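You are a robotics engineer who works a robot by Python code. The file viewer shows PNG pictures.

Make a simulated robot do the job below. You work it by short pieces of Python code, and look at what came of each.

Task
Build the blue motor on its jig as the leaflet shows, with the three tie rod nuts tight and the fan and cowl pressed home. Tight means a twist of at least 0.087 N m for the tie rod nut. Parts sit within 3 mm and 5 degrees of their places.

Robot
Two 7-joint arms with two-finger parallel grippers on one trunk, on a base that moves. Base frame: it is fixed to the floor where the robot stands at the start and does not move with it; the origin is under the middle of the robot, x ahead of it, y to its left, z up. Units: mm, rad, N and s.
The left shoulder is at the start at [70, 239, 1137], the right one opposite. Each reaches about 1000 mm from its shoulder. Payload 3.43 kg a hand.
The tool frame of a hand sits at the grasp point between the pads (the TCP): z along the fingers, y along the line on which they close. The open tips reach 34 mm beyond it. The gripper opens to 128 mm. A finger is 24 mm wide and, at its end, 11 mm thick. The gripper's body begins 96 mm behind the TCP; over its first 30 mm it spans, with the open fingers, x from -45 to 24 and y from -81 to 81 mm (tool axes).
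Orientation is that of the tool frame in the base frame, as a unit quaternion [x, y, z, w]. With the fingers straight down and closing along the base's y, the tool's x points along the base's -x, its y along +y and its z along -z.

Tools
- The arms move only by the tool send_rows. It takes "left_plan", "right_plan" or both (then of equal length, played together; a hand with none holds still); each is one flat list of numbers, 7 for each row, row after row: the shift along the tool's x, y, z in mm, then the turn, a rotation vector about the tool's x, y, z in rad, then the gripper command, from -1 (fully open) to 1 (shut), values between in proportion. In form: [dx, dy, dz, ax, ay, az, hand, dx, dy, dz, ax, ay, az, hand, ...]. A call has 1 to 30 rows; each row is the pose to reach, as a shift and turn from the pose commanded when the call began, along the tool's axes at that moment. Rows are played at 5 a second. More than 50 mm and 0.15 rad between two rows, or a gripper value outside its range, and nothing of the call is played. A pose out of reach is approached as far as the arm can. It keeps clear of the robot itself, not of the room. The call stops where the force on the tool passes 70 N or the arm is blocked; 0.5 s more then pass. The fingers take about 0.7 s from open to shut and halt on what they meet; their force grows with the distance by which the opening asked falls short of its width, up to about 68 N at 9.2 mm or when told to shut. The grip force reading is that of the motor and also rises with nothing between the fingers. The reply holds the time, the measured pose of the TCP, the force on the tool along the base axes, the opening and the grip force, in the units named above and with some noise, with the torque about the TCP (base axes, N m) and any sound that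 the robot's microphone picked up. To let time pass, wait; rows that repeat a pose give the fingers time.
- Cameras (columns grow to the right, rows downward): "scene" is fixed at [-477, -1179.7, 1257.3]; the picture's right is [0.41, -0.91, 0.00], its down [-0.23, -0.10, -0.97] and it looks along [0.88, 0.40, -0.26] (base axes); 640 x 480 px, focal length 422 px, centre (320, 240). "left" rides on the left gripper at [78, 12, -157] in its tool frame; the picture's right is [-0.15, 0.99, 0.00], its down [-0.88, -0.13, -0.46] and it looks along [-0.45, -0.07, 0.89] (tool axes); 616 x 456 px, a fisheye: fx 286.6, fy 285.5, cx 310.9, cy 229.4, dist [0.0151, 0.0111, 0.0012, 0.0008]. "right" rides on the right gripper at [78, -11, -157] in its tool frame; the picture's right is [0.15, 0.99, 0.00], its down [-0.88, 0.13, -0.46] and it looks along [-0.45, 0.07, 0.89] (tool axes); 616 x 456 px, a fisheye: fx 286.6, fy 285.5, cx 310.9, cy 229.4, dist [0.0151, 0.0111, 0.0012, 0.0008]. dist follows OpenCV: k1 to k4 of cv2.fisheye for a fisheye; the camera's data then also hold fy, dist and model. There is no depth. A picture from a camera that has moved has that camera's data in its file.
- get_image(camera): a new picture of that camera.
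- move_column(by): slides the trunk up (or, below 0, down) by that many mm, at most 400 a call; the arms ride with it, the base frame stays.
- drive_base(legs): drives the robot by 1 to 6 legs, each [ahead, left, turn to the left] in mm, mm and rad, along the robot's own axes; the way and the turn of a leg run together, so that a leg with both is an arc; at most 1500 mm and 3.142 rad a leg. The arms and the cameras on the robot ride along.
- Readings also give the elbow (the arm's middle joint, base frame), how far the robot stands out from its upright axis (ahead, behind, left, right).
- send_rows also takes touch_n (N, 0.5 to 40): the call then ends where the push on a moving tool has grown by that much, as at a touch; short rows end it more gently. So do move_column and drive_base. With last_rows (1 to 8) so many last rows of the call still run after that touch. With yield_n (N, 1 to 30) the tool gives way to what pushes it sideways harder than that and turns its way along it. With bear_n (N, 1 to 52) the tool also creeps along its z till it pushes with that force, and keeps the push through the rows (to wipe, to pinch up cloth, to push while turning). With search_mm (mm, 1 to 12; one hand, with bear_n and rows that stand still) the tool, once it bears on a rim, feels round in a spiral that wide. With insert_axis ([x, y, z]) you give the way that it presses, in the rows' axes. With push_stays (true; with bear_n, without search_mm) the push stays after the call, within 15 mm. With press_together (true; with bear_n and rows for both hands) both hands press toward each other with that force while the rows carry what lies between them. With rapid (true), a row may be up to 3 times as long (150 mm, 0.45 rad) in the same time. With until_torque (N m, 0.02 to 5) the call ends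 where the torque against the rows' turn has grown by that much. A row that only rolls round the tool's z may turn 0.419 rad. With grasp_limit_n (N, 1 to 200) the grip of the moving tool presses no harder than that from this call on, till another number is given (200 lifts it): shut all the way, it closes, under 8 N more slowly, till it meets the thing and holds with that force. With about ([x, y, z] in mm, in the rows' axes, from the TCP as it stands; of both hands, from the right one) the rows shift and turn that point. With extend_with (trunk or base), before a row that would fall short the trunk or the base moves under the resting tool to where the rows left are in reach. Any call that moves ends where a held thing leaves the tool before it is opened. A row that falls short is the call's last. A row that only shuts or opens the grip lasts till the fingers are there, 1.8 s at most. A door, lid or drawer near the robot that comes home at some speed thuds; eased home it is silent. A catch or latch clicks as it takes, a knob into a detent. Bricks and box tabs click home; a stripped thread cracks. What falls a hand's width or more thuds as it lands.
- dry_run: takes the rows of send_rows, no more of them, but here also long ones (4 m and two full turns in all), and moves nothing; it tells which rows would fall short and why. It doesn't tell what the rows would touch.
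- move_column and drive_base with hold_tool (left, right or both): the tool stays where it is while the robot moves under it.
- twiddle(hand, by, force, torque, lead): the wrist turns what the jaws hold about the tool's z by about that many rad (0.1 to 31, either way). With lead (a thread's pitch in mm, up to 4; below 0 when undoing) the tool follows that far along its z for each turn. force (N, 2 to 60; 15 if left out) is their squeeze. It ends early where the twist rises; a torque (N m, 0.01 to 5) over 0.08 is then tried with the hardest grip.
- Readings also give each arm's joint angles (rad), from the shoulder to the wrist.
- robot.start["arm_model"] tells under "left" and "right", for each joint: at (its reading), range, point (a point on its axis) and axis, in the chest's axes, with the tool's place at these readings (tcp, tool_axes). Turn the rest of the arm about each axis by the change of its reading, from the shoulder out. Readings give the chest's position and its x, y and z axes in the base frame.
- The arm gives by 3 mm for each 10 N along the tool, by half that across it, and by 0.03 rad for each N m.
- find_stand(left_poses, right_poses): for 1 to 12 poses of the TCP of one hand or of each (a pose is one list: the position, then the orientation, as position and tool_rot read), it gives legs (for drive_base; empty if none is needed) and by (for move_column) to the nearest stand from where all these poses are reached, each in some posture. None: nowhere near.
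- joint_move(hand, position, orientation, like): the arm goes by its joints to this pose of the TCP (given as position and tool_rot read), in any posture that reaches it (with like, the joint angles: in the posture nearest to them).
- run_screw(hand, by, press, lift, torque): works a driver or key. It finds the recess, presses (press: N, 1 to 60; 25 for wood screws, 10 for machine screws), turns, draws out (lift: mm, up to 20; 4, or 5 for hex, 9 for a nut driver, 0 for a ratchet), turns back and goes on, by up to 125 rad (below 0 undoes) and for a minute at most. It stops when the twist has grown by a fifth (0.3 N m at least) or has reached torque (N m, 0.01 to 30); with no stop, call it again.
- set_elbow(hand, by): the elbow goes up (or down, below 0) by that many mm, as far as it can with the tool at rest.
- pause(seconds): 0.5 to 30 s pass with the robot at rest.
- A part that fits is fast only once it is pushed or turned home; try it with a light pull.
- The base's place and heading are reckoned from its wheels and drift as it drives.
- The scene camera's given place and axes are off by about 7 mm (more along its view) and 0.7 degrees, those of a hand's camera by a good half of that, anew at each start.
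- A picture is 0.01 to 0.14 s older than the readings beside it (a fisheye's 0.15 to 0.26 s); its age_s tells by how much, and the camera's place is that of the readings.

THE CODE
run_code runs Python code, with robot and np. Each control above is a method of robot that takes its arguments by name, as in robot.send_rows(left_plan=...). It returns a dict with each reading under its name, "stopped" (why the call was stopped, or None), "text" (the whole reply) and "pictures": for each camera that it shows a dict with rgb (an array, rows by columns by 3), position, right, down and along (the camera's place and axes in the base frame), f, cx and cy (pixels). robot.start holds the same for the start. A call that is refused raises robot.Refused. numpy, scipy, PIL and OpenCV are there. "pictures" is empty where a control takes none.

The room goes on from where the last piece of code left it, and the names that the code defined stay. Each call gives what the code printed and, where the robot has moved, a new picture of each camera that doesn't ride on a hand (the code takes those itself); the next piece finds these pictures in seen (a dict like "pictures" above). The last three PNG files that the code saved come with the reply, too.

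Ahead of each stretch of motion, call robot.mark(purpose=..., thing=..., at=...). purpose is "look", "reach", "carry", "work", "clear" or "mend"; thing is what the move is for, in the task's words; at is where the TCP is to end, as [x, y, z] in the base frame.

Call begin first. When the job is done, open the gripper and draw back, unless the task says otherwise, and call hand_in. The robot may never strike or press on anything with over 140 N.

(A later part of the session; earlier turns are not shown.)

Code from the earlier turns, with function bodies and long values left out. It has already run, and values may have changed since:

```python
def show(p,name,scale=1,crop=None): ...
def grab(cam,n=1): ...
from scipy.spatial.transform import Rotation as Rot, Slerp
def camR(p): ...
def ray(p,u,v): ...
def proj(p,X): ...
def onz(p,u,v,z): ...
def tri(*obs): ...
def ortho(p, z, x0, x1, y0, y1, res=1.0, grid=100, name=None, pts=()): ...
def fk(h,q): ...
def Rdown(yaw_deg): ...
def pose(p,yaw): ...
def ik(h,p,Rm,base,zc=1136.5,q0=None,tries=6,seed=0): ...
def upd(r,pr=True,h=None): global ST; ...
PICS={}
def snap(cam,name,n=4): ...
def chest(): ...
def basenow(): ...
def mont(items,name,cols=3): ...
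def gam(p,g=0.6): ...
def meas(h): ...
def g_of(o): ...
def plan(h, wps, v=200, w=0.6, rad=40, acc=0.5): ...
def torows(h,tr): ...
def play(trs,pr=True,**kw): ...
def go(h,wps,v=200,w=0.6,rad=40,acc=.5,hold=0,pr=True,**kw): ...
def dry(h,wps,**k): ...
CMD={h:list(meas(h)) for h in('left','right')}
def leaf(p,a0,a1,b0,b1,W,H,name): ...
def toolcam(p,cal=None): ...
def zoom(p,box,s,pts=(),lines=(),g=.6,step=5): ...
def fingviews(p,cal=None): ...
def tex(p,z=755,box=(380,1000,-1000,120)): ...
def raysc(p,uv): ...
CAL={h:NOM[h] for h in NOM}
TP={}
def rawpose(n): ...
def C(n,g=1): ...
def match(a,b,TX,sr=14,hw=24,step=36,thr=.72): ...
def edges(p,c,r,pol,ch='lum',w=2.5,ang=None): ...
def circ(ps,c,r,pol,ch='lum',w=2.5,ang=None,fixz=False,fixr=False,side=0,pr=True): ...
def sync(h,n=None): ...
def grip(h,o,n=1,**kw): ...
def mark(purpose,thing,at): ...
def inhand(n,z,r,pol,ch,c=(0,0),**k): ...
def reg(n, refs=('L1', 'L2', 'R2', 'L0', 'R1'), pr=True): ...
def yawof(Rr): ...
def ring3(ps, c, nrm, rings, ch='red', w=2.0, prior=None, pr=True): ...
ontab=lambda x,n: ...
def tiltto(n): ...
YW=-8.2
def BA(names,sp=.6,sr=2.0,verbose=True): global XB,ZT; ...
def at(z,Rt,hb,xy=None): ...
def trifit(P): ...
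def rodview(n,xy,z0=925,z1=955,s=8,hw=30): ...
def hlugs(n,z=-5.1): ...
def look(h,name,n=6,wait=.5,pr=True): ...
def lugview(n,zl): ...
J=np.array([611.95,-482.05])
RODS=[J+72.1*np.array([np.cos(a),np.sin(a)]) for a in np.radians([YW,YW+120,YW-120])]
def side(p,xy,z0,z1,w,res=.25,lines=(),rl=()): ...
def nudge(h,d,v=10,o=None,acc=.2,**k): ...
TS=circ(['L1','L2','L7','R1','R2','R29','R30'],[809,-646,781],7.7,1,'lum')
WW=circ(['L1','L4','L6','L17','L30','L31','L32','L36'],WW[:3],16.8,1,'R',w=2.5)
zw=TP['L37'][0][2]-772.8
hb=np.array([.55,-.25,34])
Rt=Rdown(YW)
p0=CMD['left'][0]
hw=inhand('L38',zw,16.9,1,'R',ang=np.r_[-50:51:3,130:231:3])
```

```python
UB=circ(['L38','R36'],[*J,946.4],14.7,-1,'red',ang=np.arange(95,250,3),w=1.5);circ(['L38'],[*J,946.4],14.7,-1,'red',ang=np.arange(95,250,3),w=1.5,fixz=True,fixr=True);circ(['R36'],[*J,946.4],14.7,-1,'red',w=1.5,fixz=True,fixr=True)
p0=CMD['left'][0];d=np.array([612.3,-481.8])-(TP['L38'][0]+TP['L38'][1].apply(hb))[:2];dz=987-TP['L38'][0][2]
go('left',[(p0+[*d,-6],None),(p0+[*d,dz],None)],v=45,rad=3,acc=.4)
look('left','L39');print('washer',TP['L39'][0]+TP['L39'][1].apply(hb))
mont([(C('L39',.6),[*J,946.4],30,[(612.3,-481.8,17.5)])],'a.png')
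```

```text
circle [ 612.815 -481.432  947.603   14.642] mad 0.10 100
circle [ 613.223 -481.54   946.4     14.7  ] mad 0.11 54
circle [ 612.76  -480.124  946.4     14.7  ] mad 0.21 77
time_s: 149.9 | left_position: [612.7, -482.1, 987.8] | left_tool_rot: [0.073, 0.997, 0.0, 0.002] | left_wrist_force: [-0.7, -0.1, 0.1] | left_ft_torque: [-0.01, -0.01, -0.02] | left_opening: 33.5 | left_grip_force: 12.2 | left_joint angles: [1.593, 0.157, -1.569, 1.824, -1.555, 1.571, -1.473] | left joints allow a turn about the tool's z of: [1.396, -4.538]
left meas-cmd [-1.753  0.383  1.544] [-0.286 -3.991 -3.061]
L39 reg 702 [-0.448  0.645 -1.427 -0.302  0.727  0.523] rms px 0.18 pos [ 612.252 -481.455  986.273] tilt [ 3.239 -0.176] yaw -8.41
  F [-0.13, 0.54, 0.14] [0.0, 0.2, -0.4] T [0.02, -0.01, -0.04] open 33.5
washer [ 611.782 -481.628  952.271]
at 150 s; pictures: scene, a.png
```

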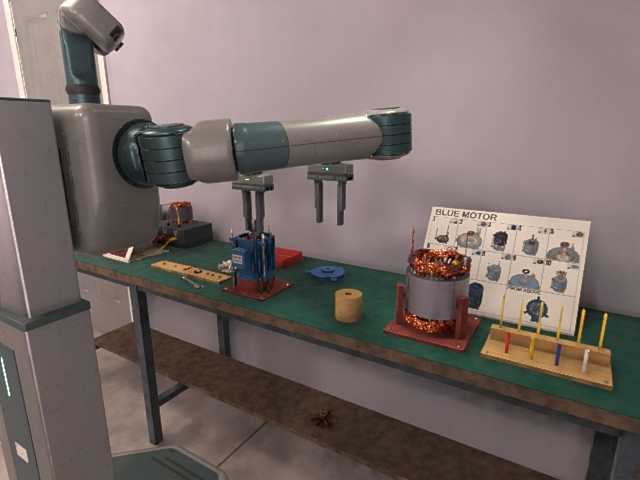

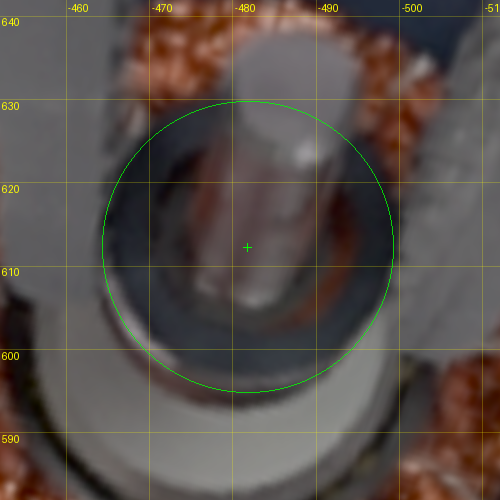

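```python
p0,R0_=CMD['left'];d=np.array([.8,0,0])
play({'left':[(p0+d,R0_,0)]*2+[(p0+d,R0_,37.5)]*3})
look('left','L40');look('right','R40',wait=0,pr=False)
mont([(C(n,.6),[*J,948],30,[(612.8,-481.5,17.)]) for n in('L40','R40')],'a.png')
```

```text
time_s: 151.4 | left_position: [613.7, -482.4, 986.4] | left_tool_rot: [0.074, 0.997, 0.0, 0.001] | left_wrist_force: [0.0, -0.1, 0.3] | left_mean force: [0.05, 0.13, 0.05] | left_ft_torque: [0.01, 0.01, 0.03] | left_opening: 37.2 | left_grip_force: 0.0 | left_joint angles: [1.593, 0.159, -1.569, 1.822, -1.555, 1.571, -1.477] | left joints allow a turn about the tool's z of: [1.396, -4.538]
left meas-cmd [-1.553  0.083  0.144] [-0.143 -1.995 -5.057]
L40 reg 695 [-0.2    1.656  0.007  1.754 -0.222  0.944] rms px 0.18 pos [ 613.6   -480.744  986.407] tilt [2.189 1.03 ] yaw -8.44
  F [-0.39, -0.24, -0.17] [0.2, 0.2, 0.7] T [0.0, -0.02, 0.0] open 37.2
at 152 s; pictures: scene, a.png
```

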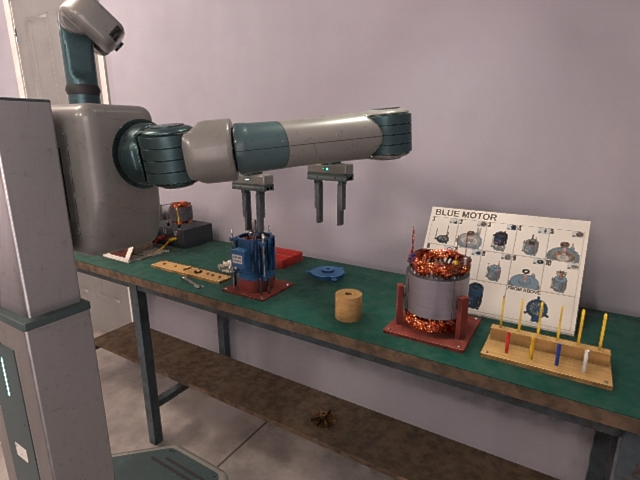

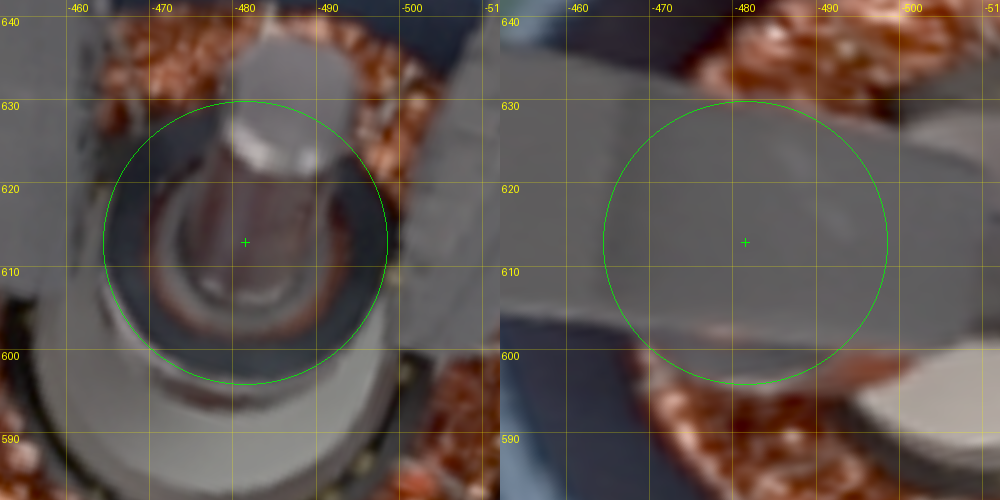

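```python
sync('left','L40');sync('right','R40');p0=CMD['left'][0]
tl=plan('left',[(p0+[0,0,40],None,44),(p0+[0,0,75],None,44),([645,-240,1015],Rdown(YW),30)],rad=[1,30],v=170)
tr=plan('right',[([805,-651,920],Rdown(-20.5),128),([*TS[:2],838],None,128)],rad=60,v=150)
mark('reach','top end shield',[*TS[:2],803])
play({'left':tl,'right':tr})
look('right','R41');look('left','L41',wait=0)
TS=circ(['L1','L7','R1','R30','R41'],TS[:3],7.6,1,'lum')
TLg=[circ(['R41'],[*(TS[:2]+72*np.array([np.cos(a),np.sin(a)])),769],3.6,1,'blue',w=2.5,fixz=True) for a in np.radians([-19,101,-139])]
print(trifit(TLg))
mont([(C('R41',.6),[*TS[:2],774.5],90,[(*TS[:2],58)])]+[(C('R41',.6),c[:3],14,[(*c[:2],3.6)]) for c in TLg]+[(C('L41',.6),[*J,948],30,[(612.8,-481.5,17.)]),(C('L41',.6),[*J,985.5],15,[(*J,7.)])],'a.png')
```

```text
time_s: 155.7 | left_position: [646.0, -241.7, 1016.3] | left_tool_rot: [0.071, 0.997, -0.002, 0.001] | left_wrist_force: [-0.5, 0.0, 0.2] | left_ft_torque: [-0.01, -0.01, 0.01] | left_opening: 29.5 | left_grip_force: 0.1 | left_joint angles: [1.607, 0.737, -1.499, 2.143, -1.499, 1.634, -1.724] | right_position: [813.3, -647.8, 838.6] | right_tool_rot: [0.178, 0.984, -0.002, 0.001] | right_wrist_force: [0.2, -0.5, -0.1] | right_ft_torque: [0.02, 0.01, 0.0] | right_opening: 127.9 | right_grip_force: 0.1 | right_joint angles: [1.438, 0.468, -1.717, 1.223, -1.621, 1.332, -2.162] | left joints allow a turn about the tool's z of: [1.222, -4.712] | right joints allow a turn about the tool's z of: [5.236, -0.698]
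left meas-cmd [ 1.  -1.7  1.3] [-4.135 -1.71   0.93 ]
right meas-cmd [1.744 0.833 0.6  ] [-4.292 -1.256 -0.126]
R41 reg 295 [-1.659  0.019 -0.769  0.238  0.104 -1.913] rms px 0.30 pos [ 811.641 -647.681  837.931] tilt [ 3.473 -3.184] yaw -20.55
  F [0.03, -0.21, -0.5] [0.1, -0.2, 0.5] T [-0.01, -0.03, 0.0] open 127.9
L41 reg 526 [-1.151  0.681 -0.244  1.131  2.217  1.717] rms px 0.19 pos [ 644.849 -241.019 1016.056] tilt [-0.499 -2.612] yaw -8.16
  F [-0.01, 0.01, 0.12] [-0.6, -0.1, -0.3] T [0.0, 0.0, 0.03] open 29.5
circle [ 811.628 -648.802  782.976    7.696] mad 0.35 452
circle [ 879.052 -673.619  769.       2.795] mad 0.16 92
circle [ 799.39  -577.884  769.       3.062] mad 0.10 92
circle [ 756.214 -693.739  769.       2.508] mad 0.18 92
(array([ 811.552, -648.414]), array([72.053, 71.571, 71.531]), array([ -20.476,   99.784, -140.681]), np.float64(-20.457630488917566))
at 156 s; pictures: scene, a.png
```

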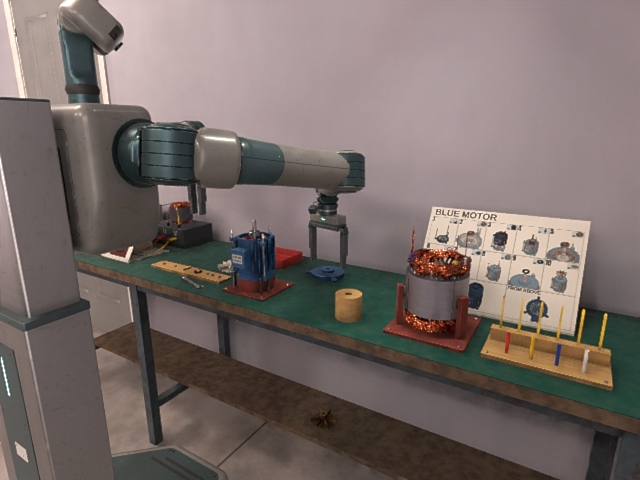

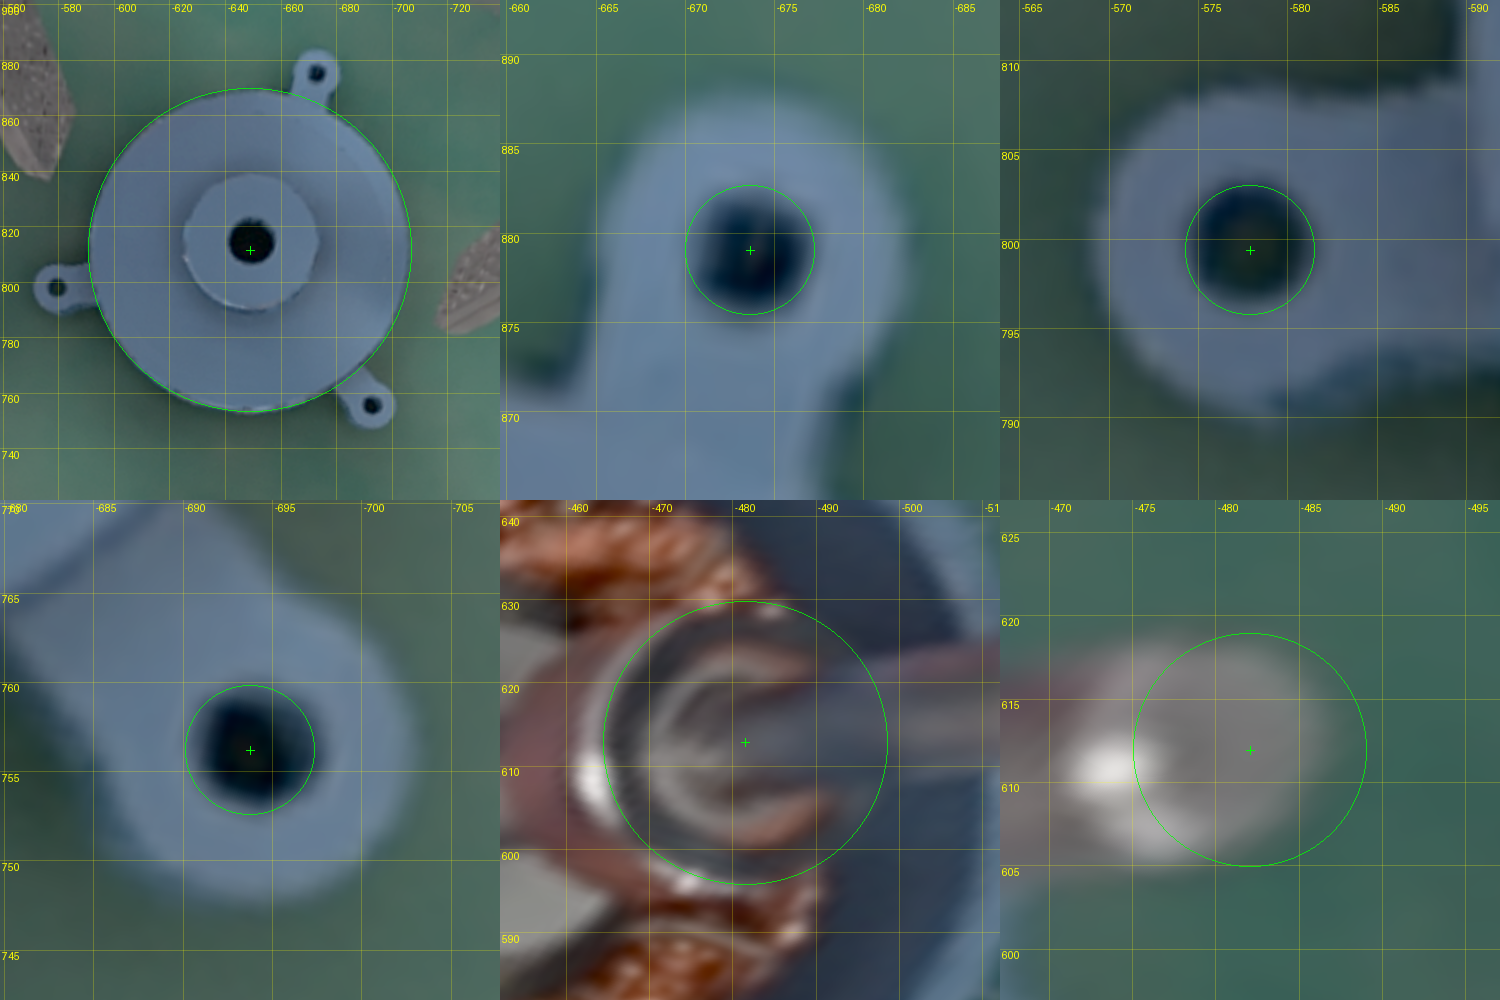

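```python
p0=CMD['right'][0];d=np.array([811.6,-648.7])-TP['R41'][0][:2];dz=801.5-TP['R41'][0][2]
Rn=Rot.from_rotvec([.002,.002,0])*CMD['right'][1]
go('right',[(p0+[*d,-10],Rn,128),(p0+[*d,dz],None,126)],v=50,rad=5,acc=.4)
grip('right',0,grasp_limit_n=45)
look('right','R42')
def slugs(n,z):
    tc=toolcam(PICS[n],CAL);o=[circ([tc],[72*np.cos(a),72*np.sin(a),z],3.2,1,'blue',w=2.5,fixz=True,pr=False) for a in np.radians([180,60,-60])]
    print(np.array(o),trifit(o));return o
zl=TP['R42'][0][2]-768.5;o=slugs('R42',zl);inhand('R42',zl-14.5,7.7,1,'lum')
mont([(gam(toolcam(PICS['R42'],CAL)),[0,0,zl],90,[(*c[:2],3.6) for c in o])],'a.png')
```

```text
time_s: 158.0 | right_position: [813.0, -649.4, 803.8] | right_tool_rot: [0.178, 0.984, -0.001, 0.002] | right_wrist_force: [-0.6, 0.0, 0.0] | right_ft_torque: [0.02, 0.03, 0.03] | right_opening: 127.9 | right_grip_force: 0.1 | right_joint angles: [1.389, 0.45, -1.726, 1.178, -1.642, 1.286, -2.182] | right joints allow a turn about the tool's z of: [5.236, -0.698]
right meas-cmd [1.485 0.252 2.231] [-4.68  -5.58  -0.126]
time_s: 158.8 | right_position: [812.7, -648.9, 803.8] | right_tool_rot: [0.178, 0.984, 0.001, 0.002] | right_wrist_force: [-0.8, 1.2, -0.8] | right_mean force: [-0.1, 1.08, 0.06] | right_ft_torque: [-0.03, -0.02, 0.04] | right_opening: 115.2 | right_grip_force: 41.1 | right_joint angles: [1.388, 0.452, -1.724, 1.178, -1.642, 1.286, -2.183] | right joints allow a turn about the tool's z of: [5.236, -0.698]
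right meas-cmd [1.185 0.752 2.231] [-0.744 -6.292 -0.131]
R42 reg 259 [-1.392  0.31  -1.474  0.492 -0.262  0.483] rms px 0.32 pos [ 811.508 -648.79   802.326] tilt [ 1.48  -0.132] yaw -20.51
  F [-0.55, 1.09, 0.57] [0.3, -0.3, 0.2] T [0.06, -0.09, 0.06] open 115.2
[[-71.867  -0.249  33.826   2.891]
 [ 35.623  62.369  33.826   3.283]
 [ 35.774 -61.727  33.826   2.714]] (array([-0.156,  0.131]), array([71.711, 71.789, 71.536]), array([-179.697,   60.106,  -59.849]), np.float64(-179.8133473390418))
circle [-0.694  0.114 19.326  8.252] mad 0.10 92
at 159 s; pictures: scene, a.png
```

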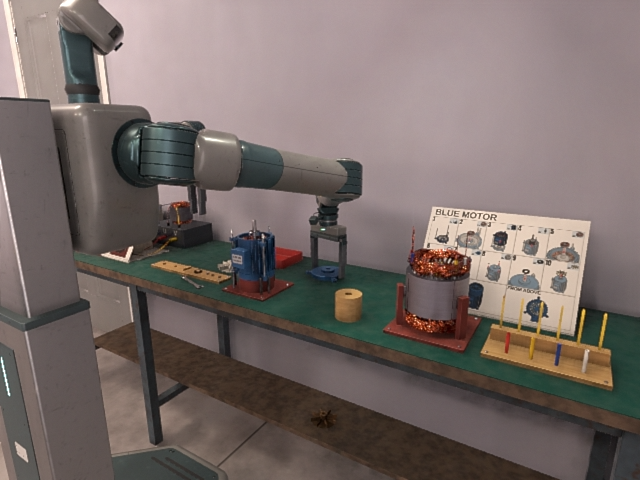

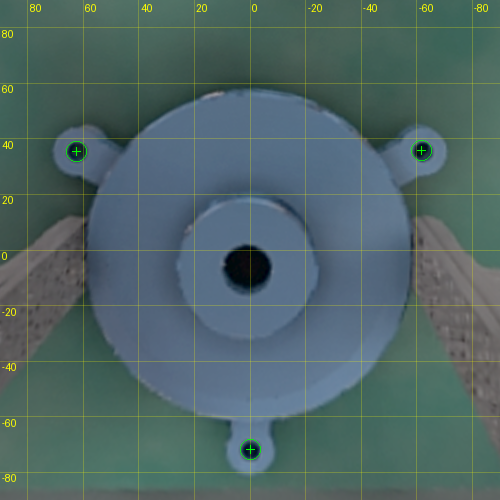

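```python
sync('right','R42');hs=np.array([-.4,.12,0]);Rt=Rdown(-8.0);p0=CMD['right'][0];JS=np.array([612.1,-481.6])
mark('carry','top end shield',at(975,Rt,hs))
wp=[(p0+[0,0,30],None),([790,-630,1000],Rdown(-16)),(at(1075,Rt,hs)+[45,-38,0],Rt),(at(1062,Rt,hs,JS),None),(at(1021,Rt,hs,JS),None)]
dry('right',wp,v=160,rad=[10,80,25,15],acc=.7)
go('right',wp,v=160,rad=[10,80,25,15],acc=.7)
look('right','R43');look('left','L43',wait=0,pr=False);o=slugs('R43',zl)
mont([(gam(toolcam(PICS['R43'],CAL)),[0,0,zl],90,[(*c[:2],3.6) for c in o]),(C('R43',.6),[*J,985],20,[(*JS,7.)]),side(C('L43',.6),J,900,1030,85,res=.28)],'a.png')
```

```text
19 every row is in reach
time_s: 163.5 | right_position: [613.5, -482.7, 1022.6] | right_tool_rot: [0.072, 0.997, 0.001, 0.0] | right_wrist_force: [0.2, 0.6, -2.3] | right_ft_torque: [0.02, 0.03, 0.01] | right_opening: 115.2 | right_grip_force: 41.1 | right_joint angles: [1.712, 0.468, -1.611, 2.035, -1.45, 1.534, -1.585] | right joints allow a turn about the tool's z of: [5.061, -1.396]
right meas-cmd [ 1.813 -1.037  1.6  ] [ 1.996 -0.14  -4.557]
R43 reg 580 [-1.562  0.938 -0.181 -0.392  1.095 -0.592] rms px 0.17 pos [ 611.938 -482.062 1022.319] tilt [-1.291  1.894] yaw -8.22
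  F [-0.12, -0.26, -2.8] [0.1, 0.0, -2.4] T [0.02, -0.02, 0.02] open 115.2
[[-71.978   0.04   33.826   3.61 ]
 [ 36.133  61.202  33.826   2.563]
 [ 36.247 -61.416  33.826   2.781]] (array([ 0.134, -0.058]), array([72.112, 71.054, 71.197]), array([179.922,  59.56 , -59.52 ]), np.float64(179.98717089400265))
at 164 s; pictures: scene, a.png
```

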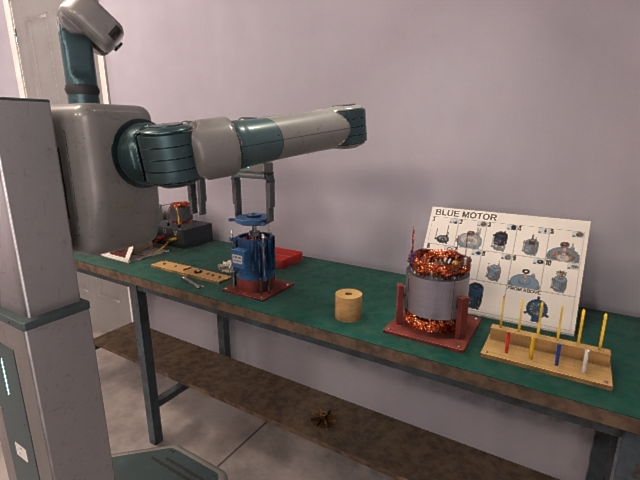

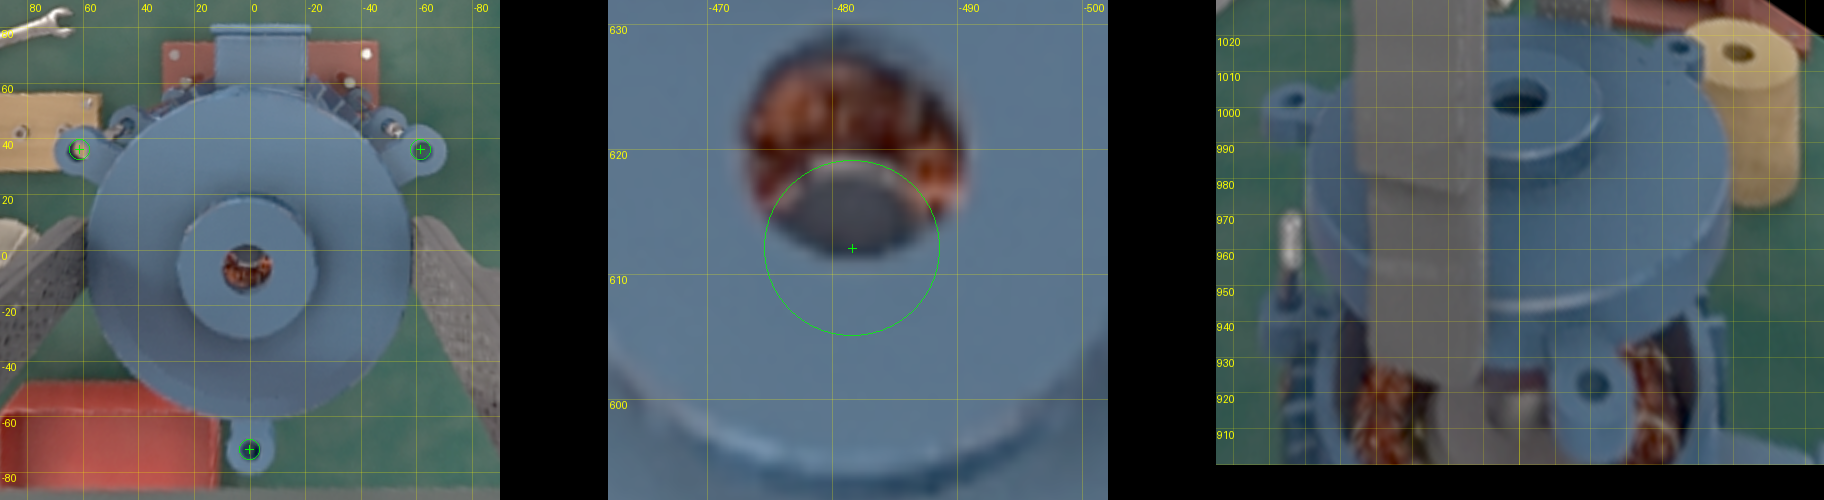

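```python
p0=CMD['right'][0]
r=go('right',[(p0+[-.1,.1,-4],None),(p0+[-.1,.1,-54],None)],v=16,rad=2,acc=.3,touch_n=6)
look('right','R44');look('left','L44',wait=0,pr=False)
mont([(gam(toolcam(PICS['R44'],CAL)),[0,0,zl],90,[(*c[:2],3.6) for c in o]),side(C('L44',.6),J,880,1010,85,res=.25)],'a.png')
```

```text
time_s: 168.2 | right_position: [613.5, -482.4, 976.9] | right_tool_rot: [0.072, 0.997, 0.0, 0.0] | right_wrist_force: [-1.1, 0.3, -2.2] | right_ft_torque: [0.02, 0.01, 0.01] | right_opening: 115.2 | right_grip_force: 41.1 | right_joint angles: [1.649, 0.464, -1.667, 2.04, -1.539, 1.484, -1.576] | right joints allow a turn about the tool's z of: [4.538, -1.396] | stopped in row 18 (right hand): the force on the tool changed by as much as was asked; the commanded pose now lies on the row's line, as far along as the tool got
right meas-cmd [ 1.913 -0.837  9.9  ] [ 0.     0.    -4.557]
STOPPED stopped in row 18 (right hand): the force on the tool changed by as much as was asked; the commanded pose now lies on the row's line, as far along as the tool got
R44 reg 629 [-1.082  0.594 -1.529  0.008 -0.439  0.259] rms px 0.17 pos [ 612.418 -481.806  975.571] tilt [-1.382  1.707] yaw -8.22
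  F [-0.05, 0.51, -3.56] [0.0, 0.5, -3.1] T [0.01, 0.02, 0.0] open 115.2
at 169 s; pictures: scene, a.png
```

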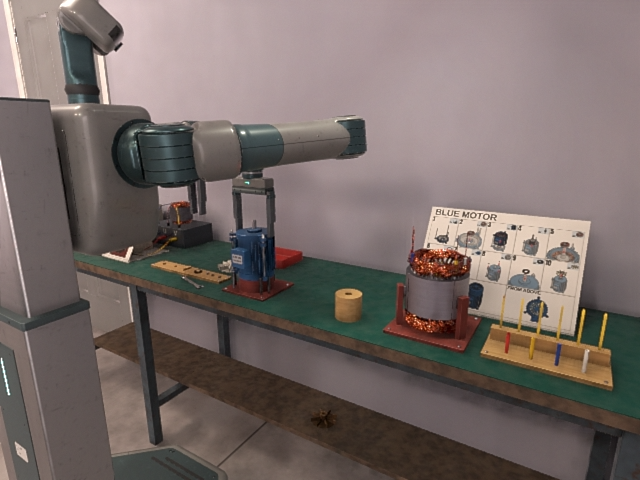

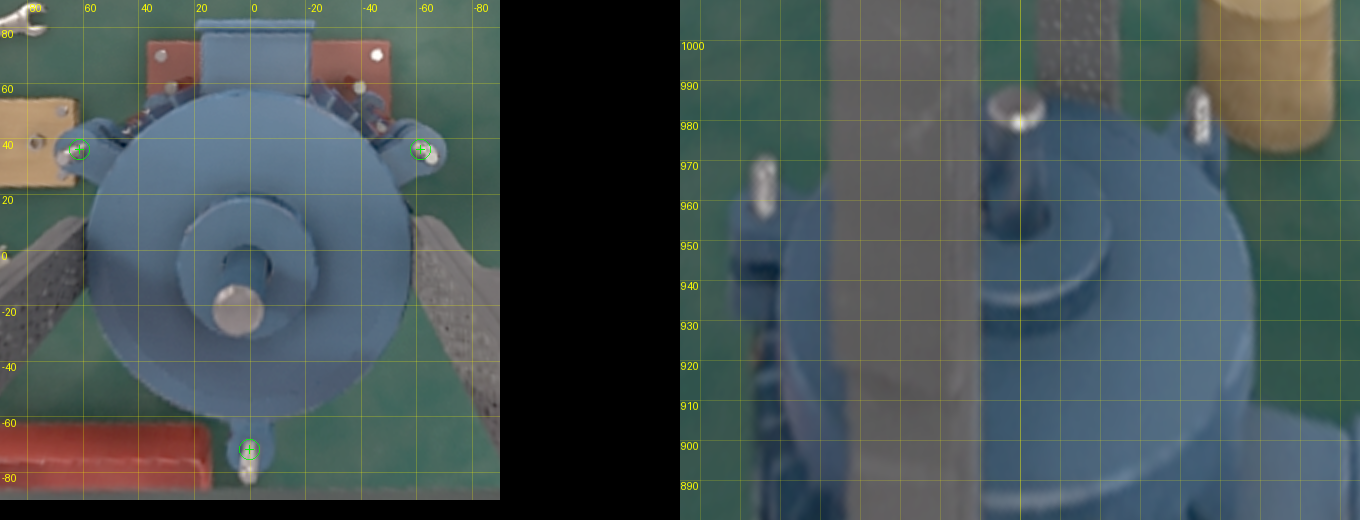

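```python
mark('work','top end shield',[*J,974.6])
nudge('right',[0,0,-9],v=12)
look('right','R45');look('left','L45',wait=0,pr=False);S=snap('scene','S45',8)
mont([(gam(toolcam(PICS[n],CAL)),[0,0,zl],90,[(*c[:2],3.6) for c in o]) for n in('R42','R45')],'a.png')
show(gam(S),'b.png',14,(220,205,290,275))
NUTS=[circ(['L1','L4','L6','L7','L36','L37','L41'],[*c,768.5],2.6,1,'lum',w=1.5) for c in([641,-266],[634,-292],[628,-325])]
mont([(C(n,.6),[*c[:2],769],10,[(*c[:2],5)]) for n in('L37','L45') for c in NUTS]+[(C('L8',.6),[*NUTS[2][:2],769],10),(C('L9',.6),[*NUTS[2][:2],769],10)],'c.png')
```

```text
time_s: 169.8 | right_position: [613.4, -482.0, 976.1] | right_tool_rot: [0.072, 0.997, 0.0, 0.002] | right_wrist_force: [1.4, -0.5, 16.8] | right_ft_torque: [-0.38, 0.1, -0.05] | right_opening: 115.2 | right_grip_force: 41.4 | right_joint angles: [1.646, 0.461, -1.669, 2.037, -1.545, 1.482, -1.576] | right joints allow a turn about the tool's z of: [4.538, -1.396]
right meas-cmd [-0.1  0.4  8.2] [-0.279 -3.992 -4.557]
R45 reg 628 [-0.938  1.001 -1.061  0.131  0.381  0.27 ] rms px 0.18 pos [ 612.462 -480.999  974.939] tilt [3.254 0.678] yaw -8.24
  F [0.73, -0.63, 17.23] [0.7, -1.5, 16.9] T [0.12, 0.03, 0.05] open 115.2
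circle [ 643.179 -264.07   771.269    2.951] mad 0.18 632
circle [ 635.484 -290.573  771.078    2.931] mad 0.22 632
circle [ 629.495 -323.666  771.139    3.176] mad 0.18 588
at 170 s; pictures: scene, a.png, b.png, c.png
```

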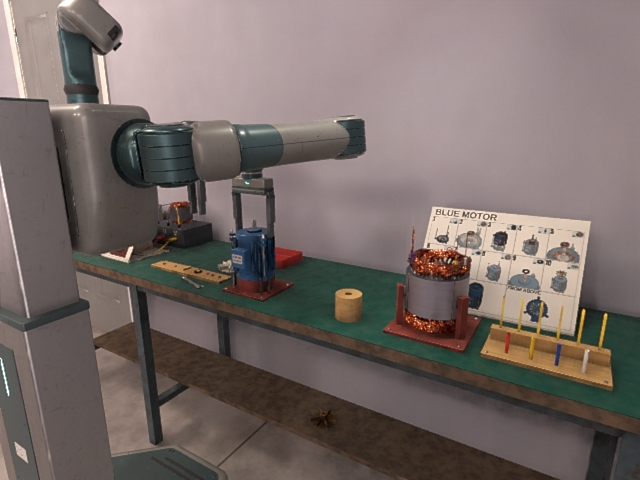

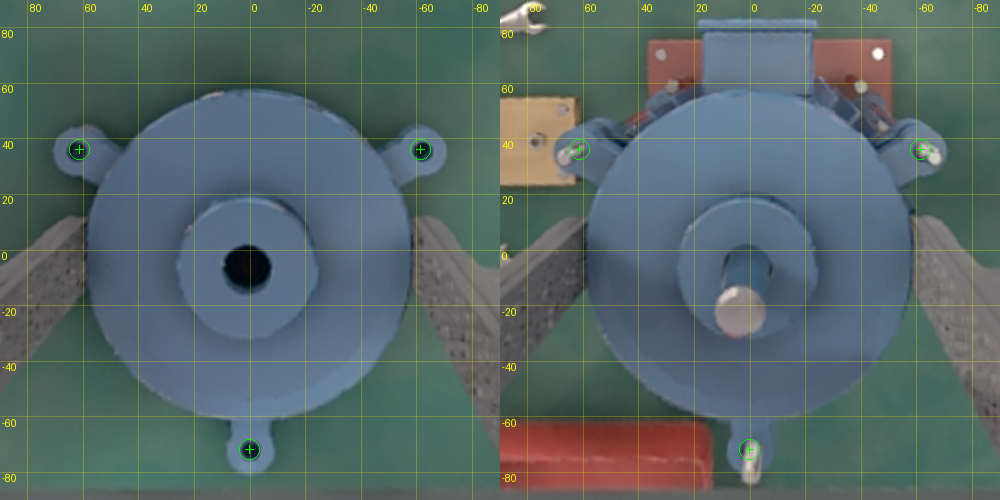

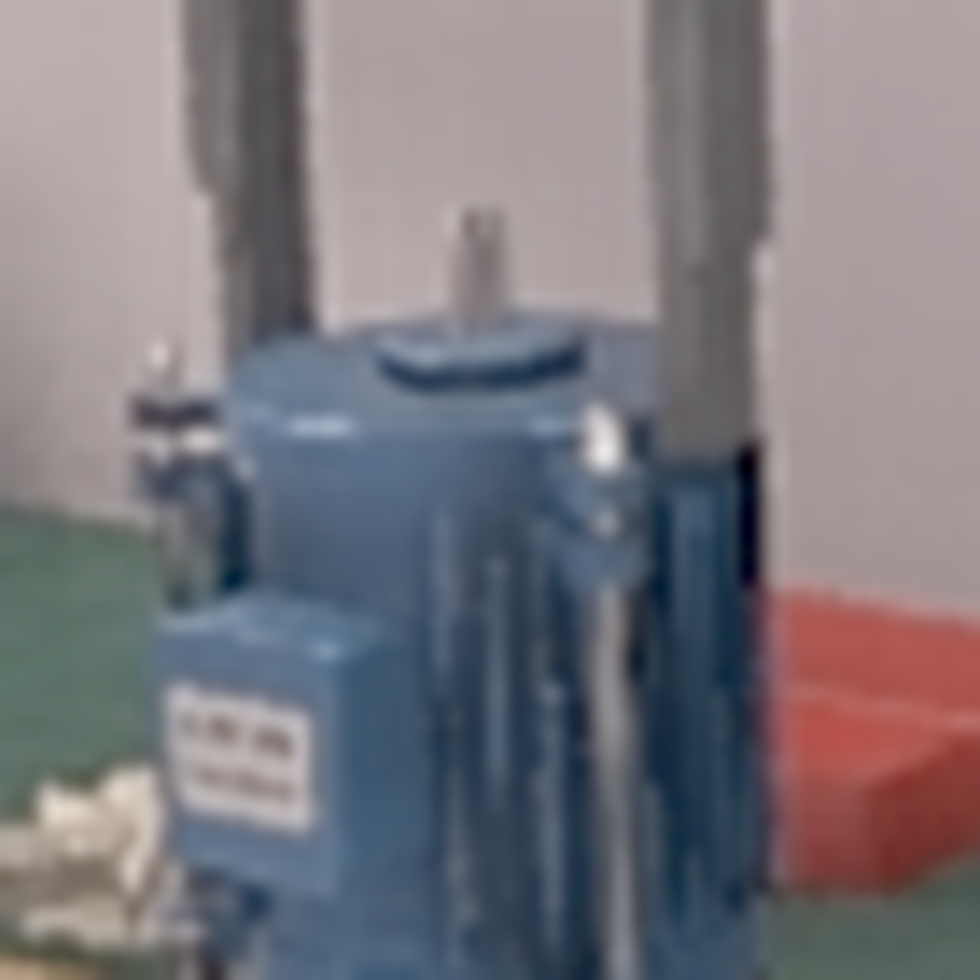

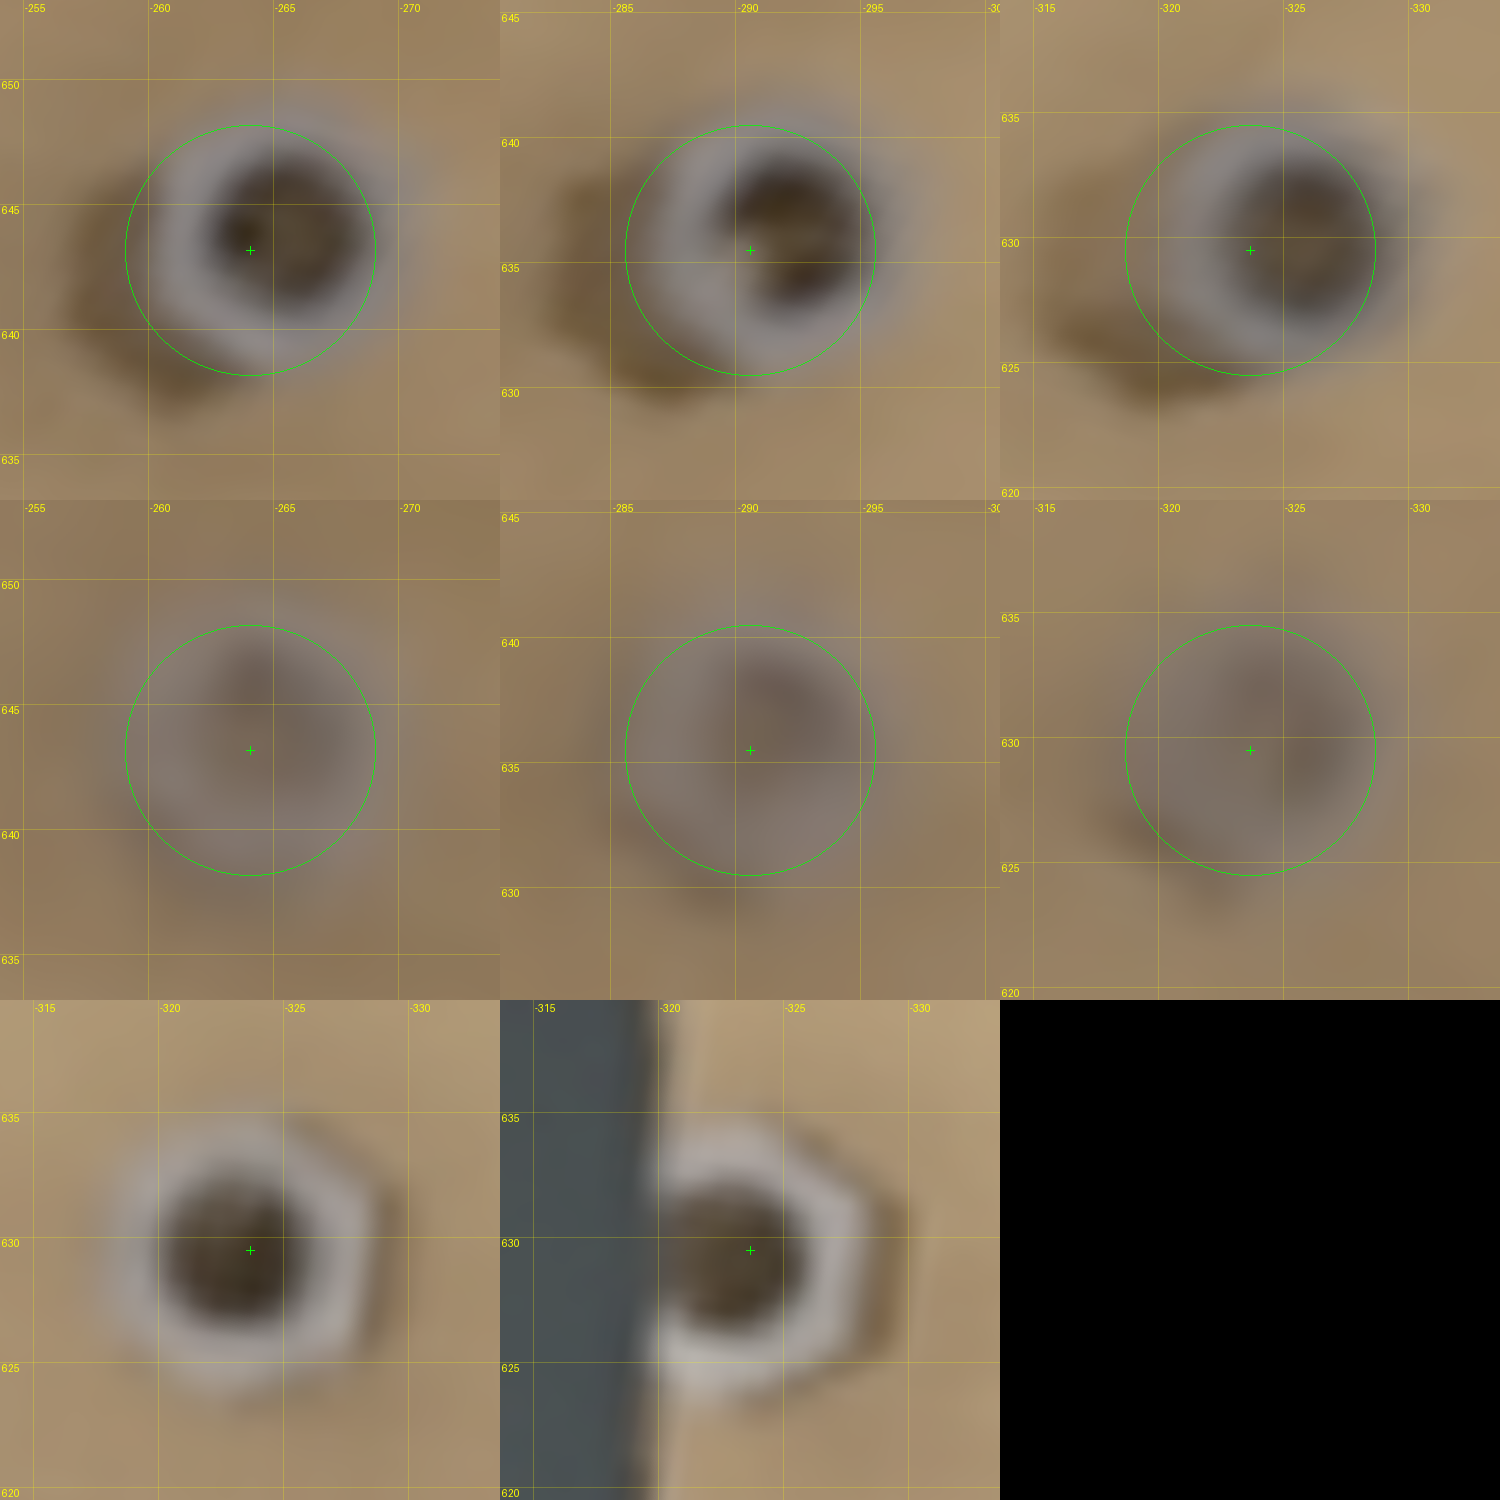

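```python
sync('left','L45');p0=CMD['right'][0]
mark('clear','top end shield',[650,-745,1010])
play({'right':[(p0+[0,0,4],CMD['right'][1],128)]*2},pr=False)
tr=plan('right',[(p0+[0,0,45],None,128),(p0+[0,0,90],None,128),([650,-745,1010],None,40)],rad=[1,30],v=170)
N3=NUTS[2][:2]
tl=plan('left',[([640,-262,960],Rdown(YW+120),24),([*N3,875],Rdown(YW+240),20),([*N3,822],None,20)],rad=[30,20],v=120,w=.72)
print(len(tl));print(robot.dry_run(left_plan=torows('left',tl[::2]+tl[-1:]))['text'])
mark('reach','tie rod nut',[*N3,804])
play({'left':tl,'right':tr})
look('left','L46');look('right','R46',wait=0)
circ(['L46'],[*N3,771.1],3,1,'lum',w=1.5,fixz=True)
mont([(C('L46',.6),[*N3,771.1],25,[(*N3,3)]),side(C('R46',.6),J,860,1000,90,res=.25)],'a.png')
```

```text
34
left hand would fall short: row 13, 14, 15, 16, 17, 18 (row 13: joint 7 at its end (1 is at the shoulder); short by 4.0 mm and 1.449 rad; another posture of the arm reaches the last pose; with extend_with the robot looks for a place from which the rows are in reach)
time_s: 180.2 | left_position: [629.3, -325.9, 823.6] | left_tool_rot: [0.9, 0.436, 0.0, -0.002] | left_wrist_force: [-0.3, -0.1, -0.5] | left_ft_torque: [0.0, -0.04, 0.05] | left_opening: 19.0 | left_grip_force: 0.1 | left_joint angles: [1.237, 0.522, -1.592, 2.004, -1.915, 1.525, 2.545] | right_position: [650.2, -744.7, 1006.0] | right_tool_rot: [0.068, 0.998, 0.001, -0.003] | right_wrist_force: [0.0, -0.3, 0.3] | right_ft_torque: [0.0, -0.05, 0.0] | right_opening: 40.0 | right_grip_force: 0.1 | right_joint angles: [1.67, 0.946, -1.627, 1.868, -1.506, 1.578, -2.236] | left joints allow a turn about the tool's z of: [5.585, -0.524] | right joints allow a turn about the tool's z of: [5.236, -0.698]
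left meas-cmd [-0.195 -2.234  1.6  ] [ 3.598  1.747 -1.829]
right meas-cmd [ 0.2  0.3 -4. ] [2.413 5.844 3.564]
L46 reg 65 [ 1.4    1.555  0.539  0.771 -0.788 -0.658] rms px 0.36 pos [ 630.9   -324.645  821.539] tilt [-0.445  3.535] yaw -128.36
  F [-0.08, 0.18, 0.12] [0.1, 0.8, -1.6] T [0.04, 0.04, 0.01] open 19.0
R46 reg 453 [-0.913 -0.246 -0.21   0.956  1.565 -0.196] rms px 0.22 pos [ 649.287 -744.946 1005.79 ] tilt [-6.849  2.885] yaw -7.78
  F [0.08, 0.13, -0.01] [0.2, -0.1, 0.0] T [-0.02, 0.08, 0.01] open 40.0
circle [ 629.278 -323.968  771.1      3.048] mad 0.10 92
at 181 s; pictures: scene, a.png
```

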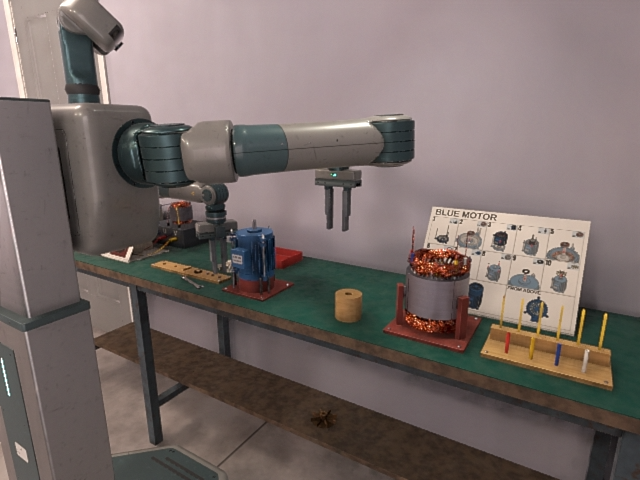

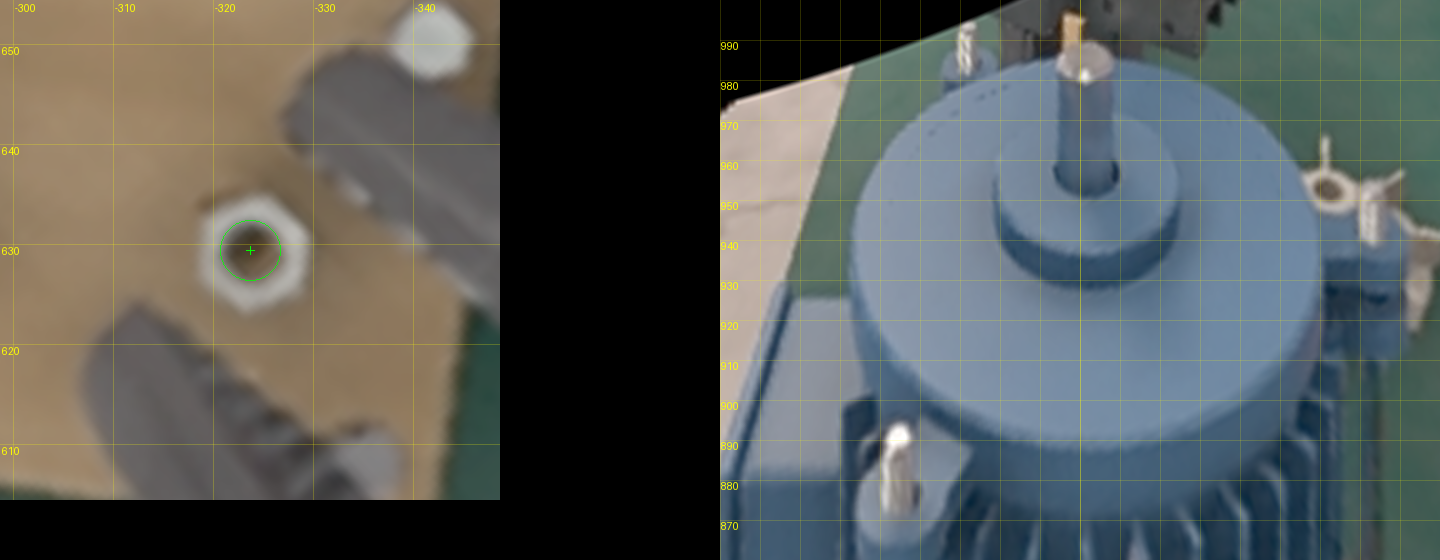

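```python
def goto_rel(h,n,xyz,Rw=None,o=None,first=.4,**k):
    # move so that the true TCP (from picture n) gets to xyz
    d=np.array(xyz,float)-TP[n][0];p0=CMD[h][0];Rn=None if Rw is None else Rw*TP[n][1].inv()*CMD[h][1]
    return go(h,[(p0+d*[1,1,first],Rn,o),(p0+d,None,o)],rad=abs(d[2])*.25,**k)
goto_rel('left','L46',[629.4,-323.9,804.6],o=19,v=35,acc=.3)
grip('left',0,grasp_limit_n=20)
look('left','L47');zn=TP['L47'][0][2]-771.1;hn=inhand('L47',zn,3,1,'lum',w=2)
mont([(gam(toolcam(PICS['L47'],CAL)),[0,0,zn],18,[(*hn[:2],3)])],'a.png')
```

```text
time_s: 181.8 | left_position: [628.8, -323.9, 805.9] | left_tool_rot: [0.9, 0.436, 0.0, -0.002] | left_wrist_force: [0.4, 0.5, 0.1] | left_ft_torque: [0.0, -0.02, -0.01] | left_opening: 19.0 | left_grip_force: 0.1 | left_joint angles: [1.225, 0.522, -1.621, 1.986, -1.937, 1.492, 2.539] | left joints allow a turn about the tool's z of: [5.585, -0.524]
left meas-cmd [ 0.805 -0.978  0.839] [ 3.598  1.747 -1.829]
time_s: 182.8 | left_position: [628.5, -324.3, 806.3] | left_tool_rot: [0.9, 0.436, 0.0, -0.002] | left_wrist_force: [-0.3, 0.6, -0.4] | left_mean force: [-0.09, 0.09, -0.29] | left_ft_torque: [-0.01, 0.01, 0.03] | left_opening: 9.2 | left_grip_force: 30.3 | left_joint angles: [1.225, 0.52, -1.621, 1.986, -1.937, 1.494, 2.539] | left joints allow a turn about the tool's z of: [5.585, -0.524]
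left meas-cmd [ 0.505 -1.378  1.239] [ 3.598  1.747 -1.829]
L47 reg 64 [ 1.057  1.278 -1.043  0.36  -0.067 -0.005] rms px 0.39 pos [ 629.657 -323.022  805.257] tilt [-1.946  3.325] yaw -128.36
  F [0.1, -0.02, 0.16] [-0.2, -0.2, 0.8] T [-0.03, -0.02, -0.02] open 9.2
circle [-1.361 -0.209 34.157  3.121] mad 0.13 91
at 183 s; pictures: scene, a.png
```

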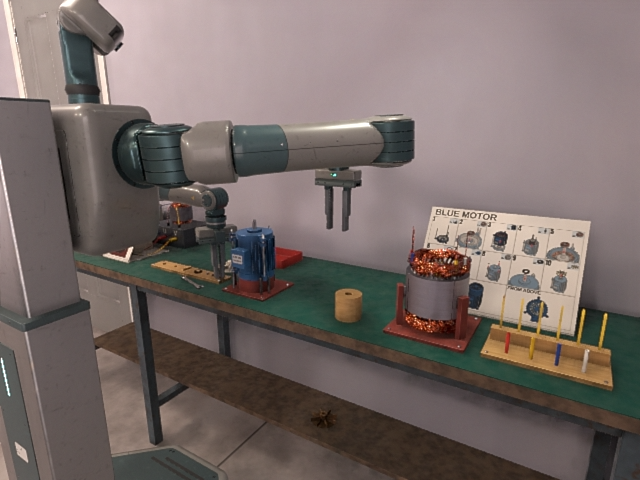

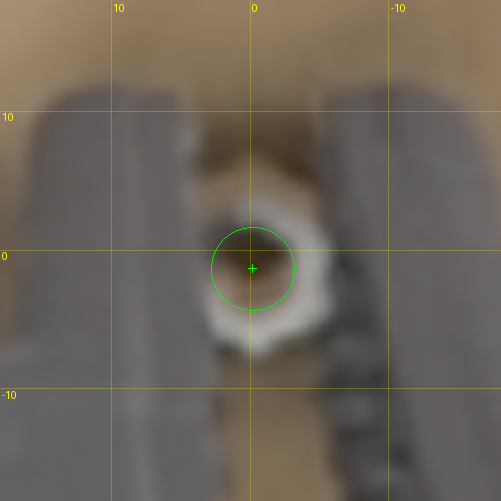

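```python
sync('left','L47');hb=np.array([-1.3,-.45,41]);Rt=Rdown(YW+240);p0=CMD['left'][0];RD=RODS[2]
mark('carry','tie rod nut',at(951.5,Rt,hb,RD))
go('left',[(p0+[0,0,60],None),(p0+[-2,-8,215],Rt),(at(1015,Rt,hb,RD)+[8,28,0],None),(at(995,Rt,hb,RD),None),(at(960,Rt,hb,RD),None)],v=150,rad=[10,45,17,15],acc=.7)
look('left','L48');look('right','R48',wait=0,pr=False);inhand('L48',zn,3,1,'lum',c=hb[:2],w=1.5)
print('nut',TP['L48'][0]+TP['L48'][1].apply(hb),RD)
mont([(C(n,.6),[*RODS[i],951.5],10,[(*RODS[i],3)]) for i in(2,0,1) for n in('R45','R46','L45')],'a.png')
mont([(gam(toolcam(PICS['L48'],CAL)),[0,0,zn],18,[(*hb[:2],3)]),(C('L48',.6),[*RD,951.5],18,[(*RD,3)]),side(C('R48',.6),RD,930,990,30,res=.12)],'b.png')
```

```text
time_s: 187.4 | left_position: [565.8, -540.4, 1002.0] | left_tool_rot: [0.898, 0.44, 0.0, 0.001] | left_wrist_force: [0.3, 0.1, 1.0] | left_ft_torque: [0.0, -0.02, 0.0] | left_opening: 9.2 | left_grip_force: 31.0 | left_joint angles: [1.593, 0.005, -1.524, 1.782, -1.545, 1.613, 2.838] | left joints allow a turn about the tool's z of: [5.76, -0.175]
left meas-cmd [-2.72  -2.433  1.   ] [-1.799 -0.874  7.115]
L48 reg 432 [ 0.976  0.814 -0.33   1.239 -1.348 -0.219] rms px 0.20 pos [ 566.876 -539.486 1001.77 ] tilt [ 2.353 -0.559] yaw -127.80
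  F [-0.27, 0.24, -0.08] [-0.4, -0.8, -0.1] T [0.02, 0.01, -0.01] open 9.2
circle [-1.298 -0.232 34.157  3.099] mad 0.09 73
nut [ 565.82  -540.26   960.768] [ 567.363 -538.71 ]
at 188 s; pictures: scene, a.png, b.png
```

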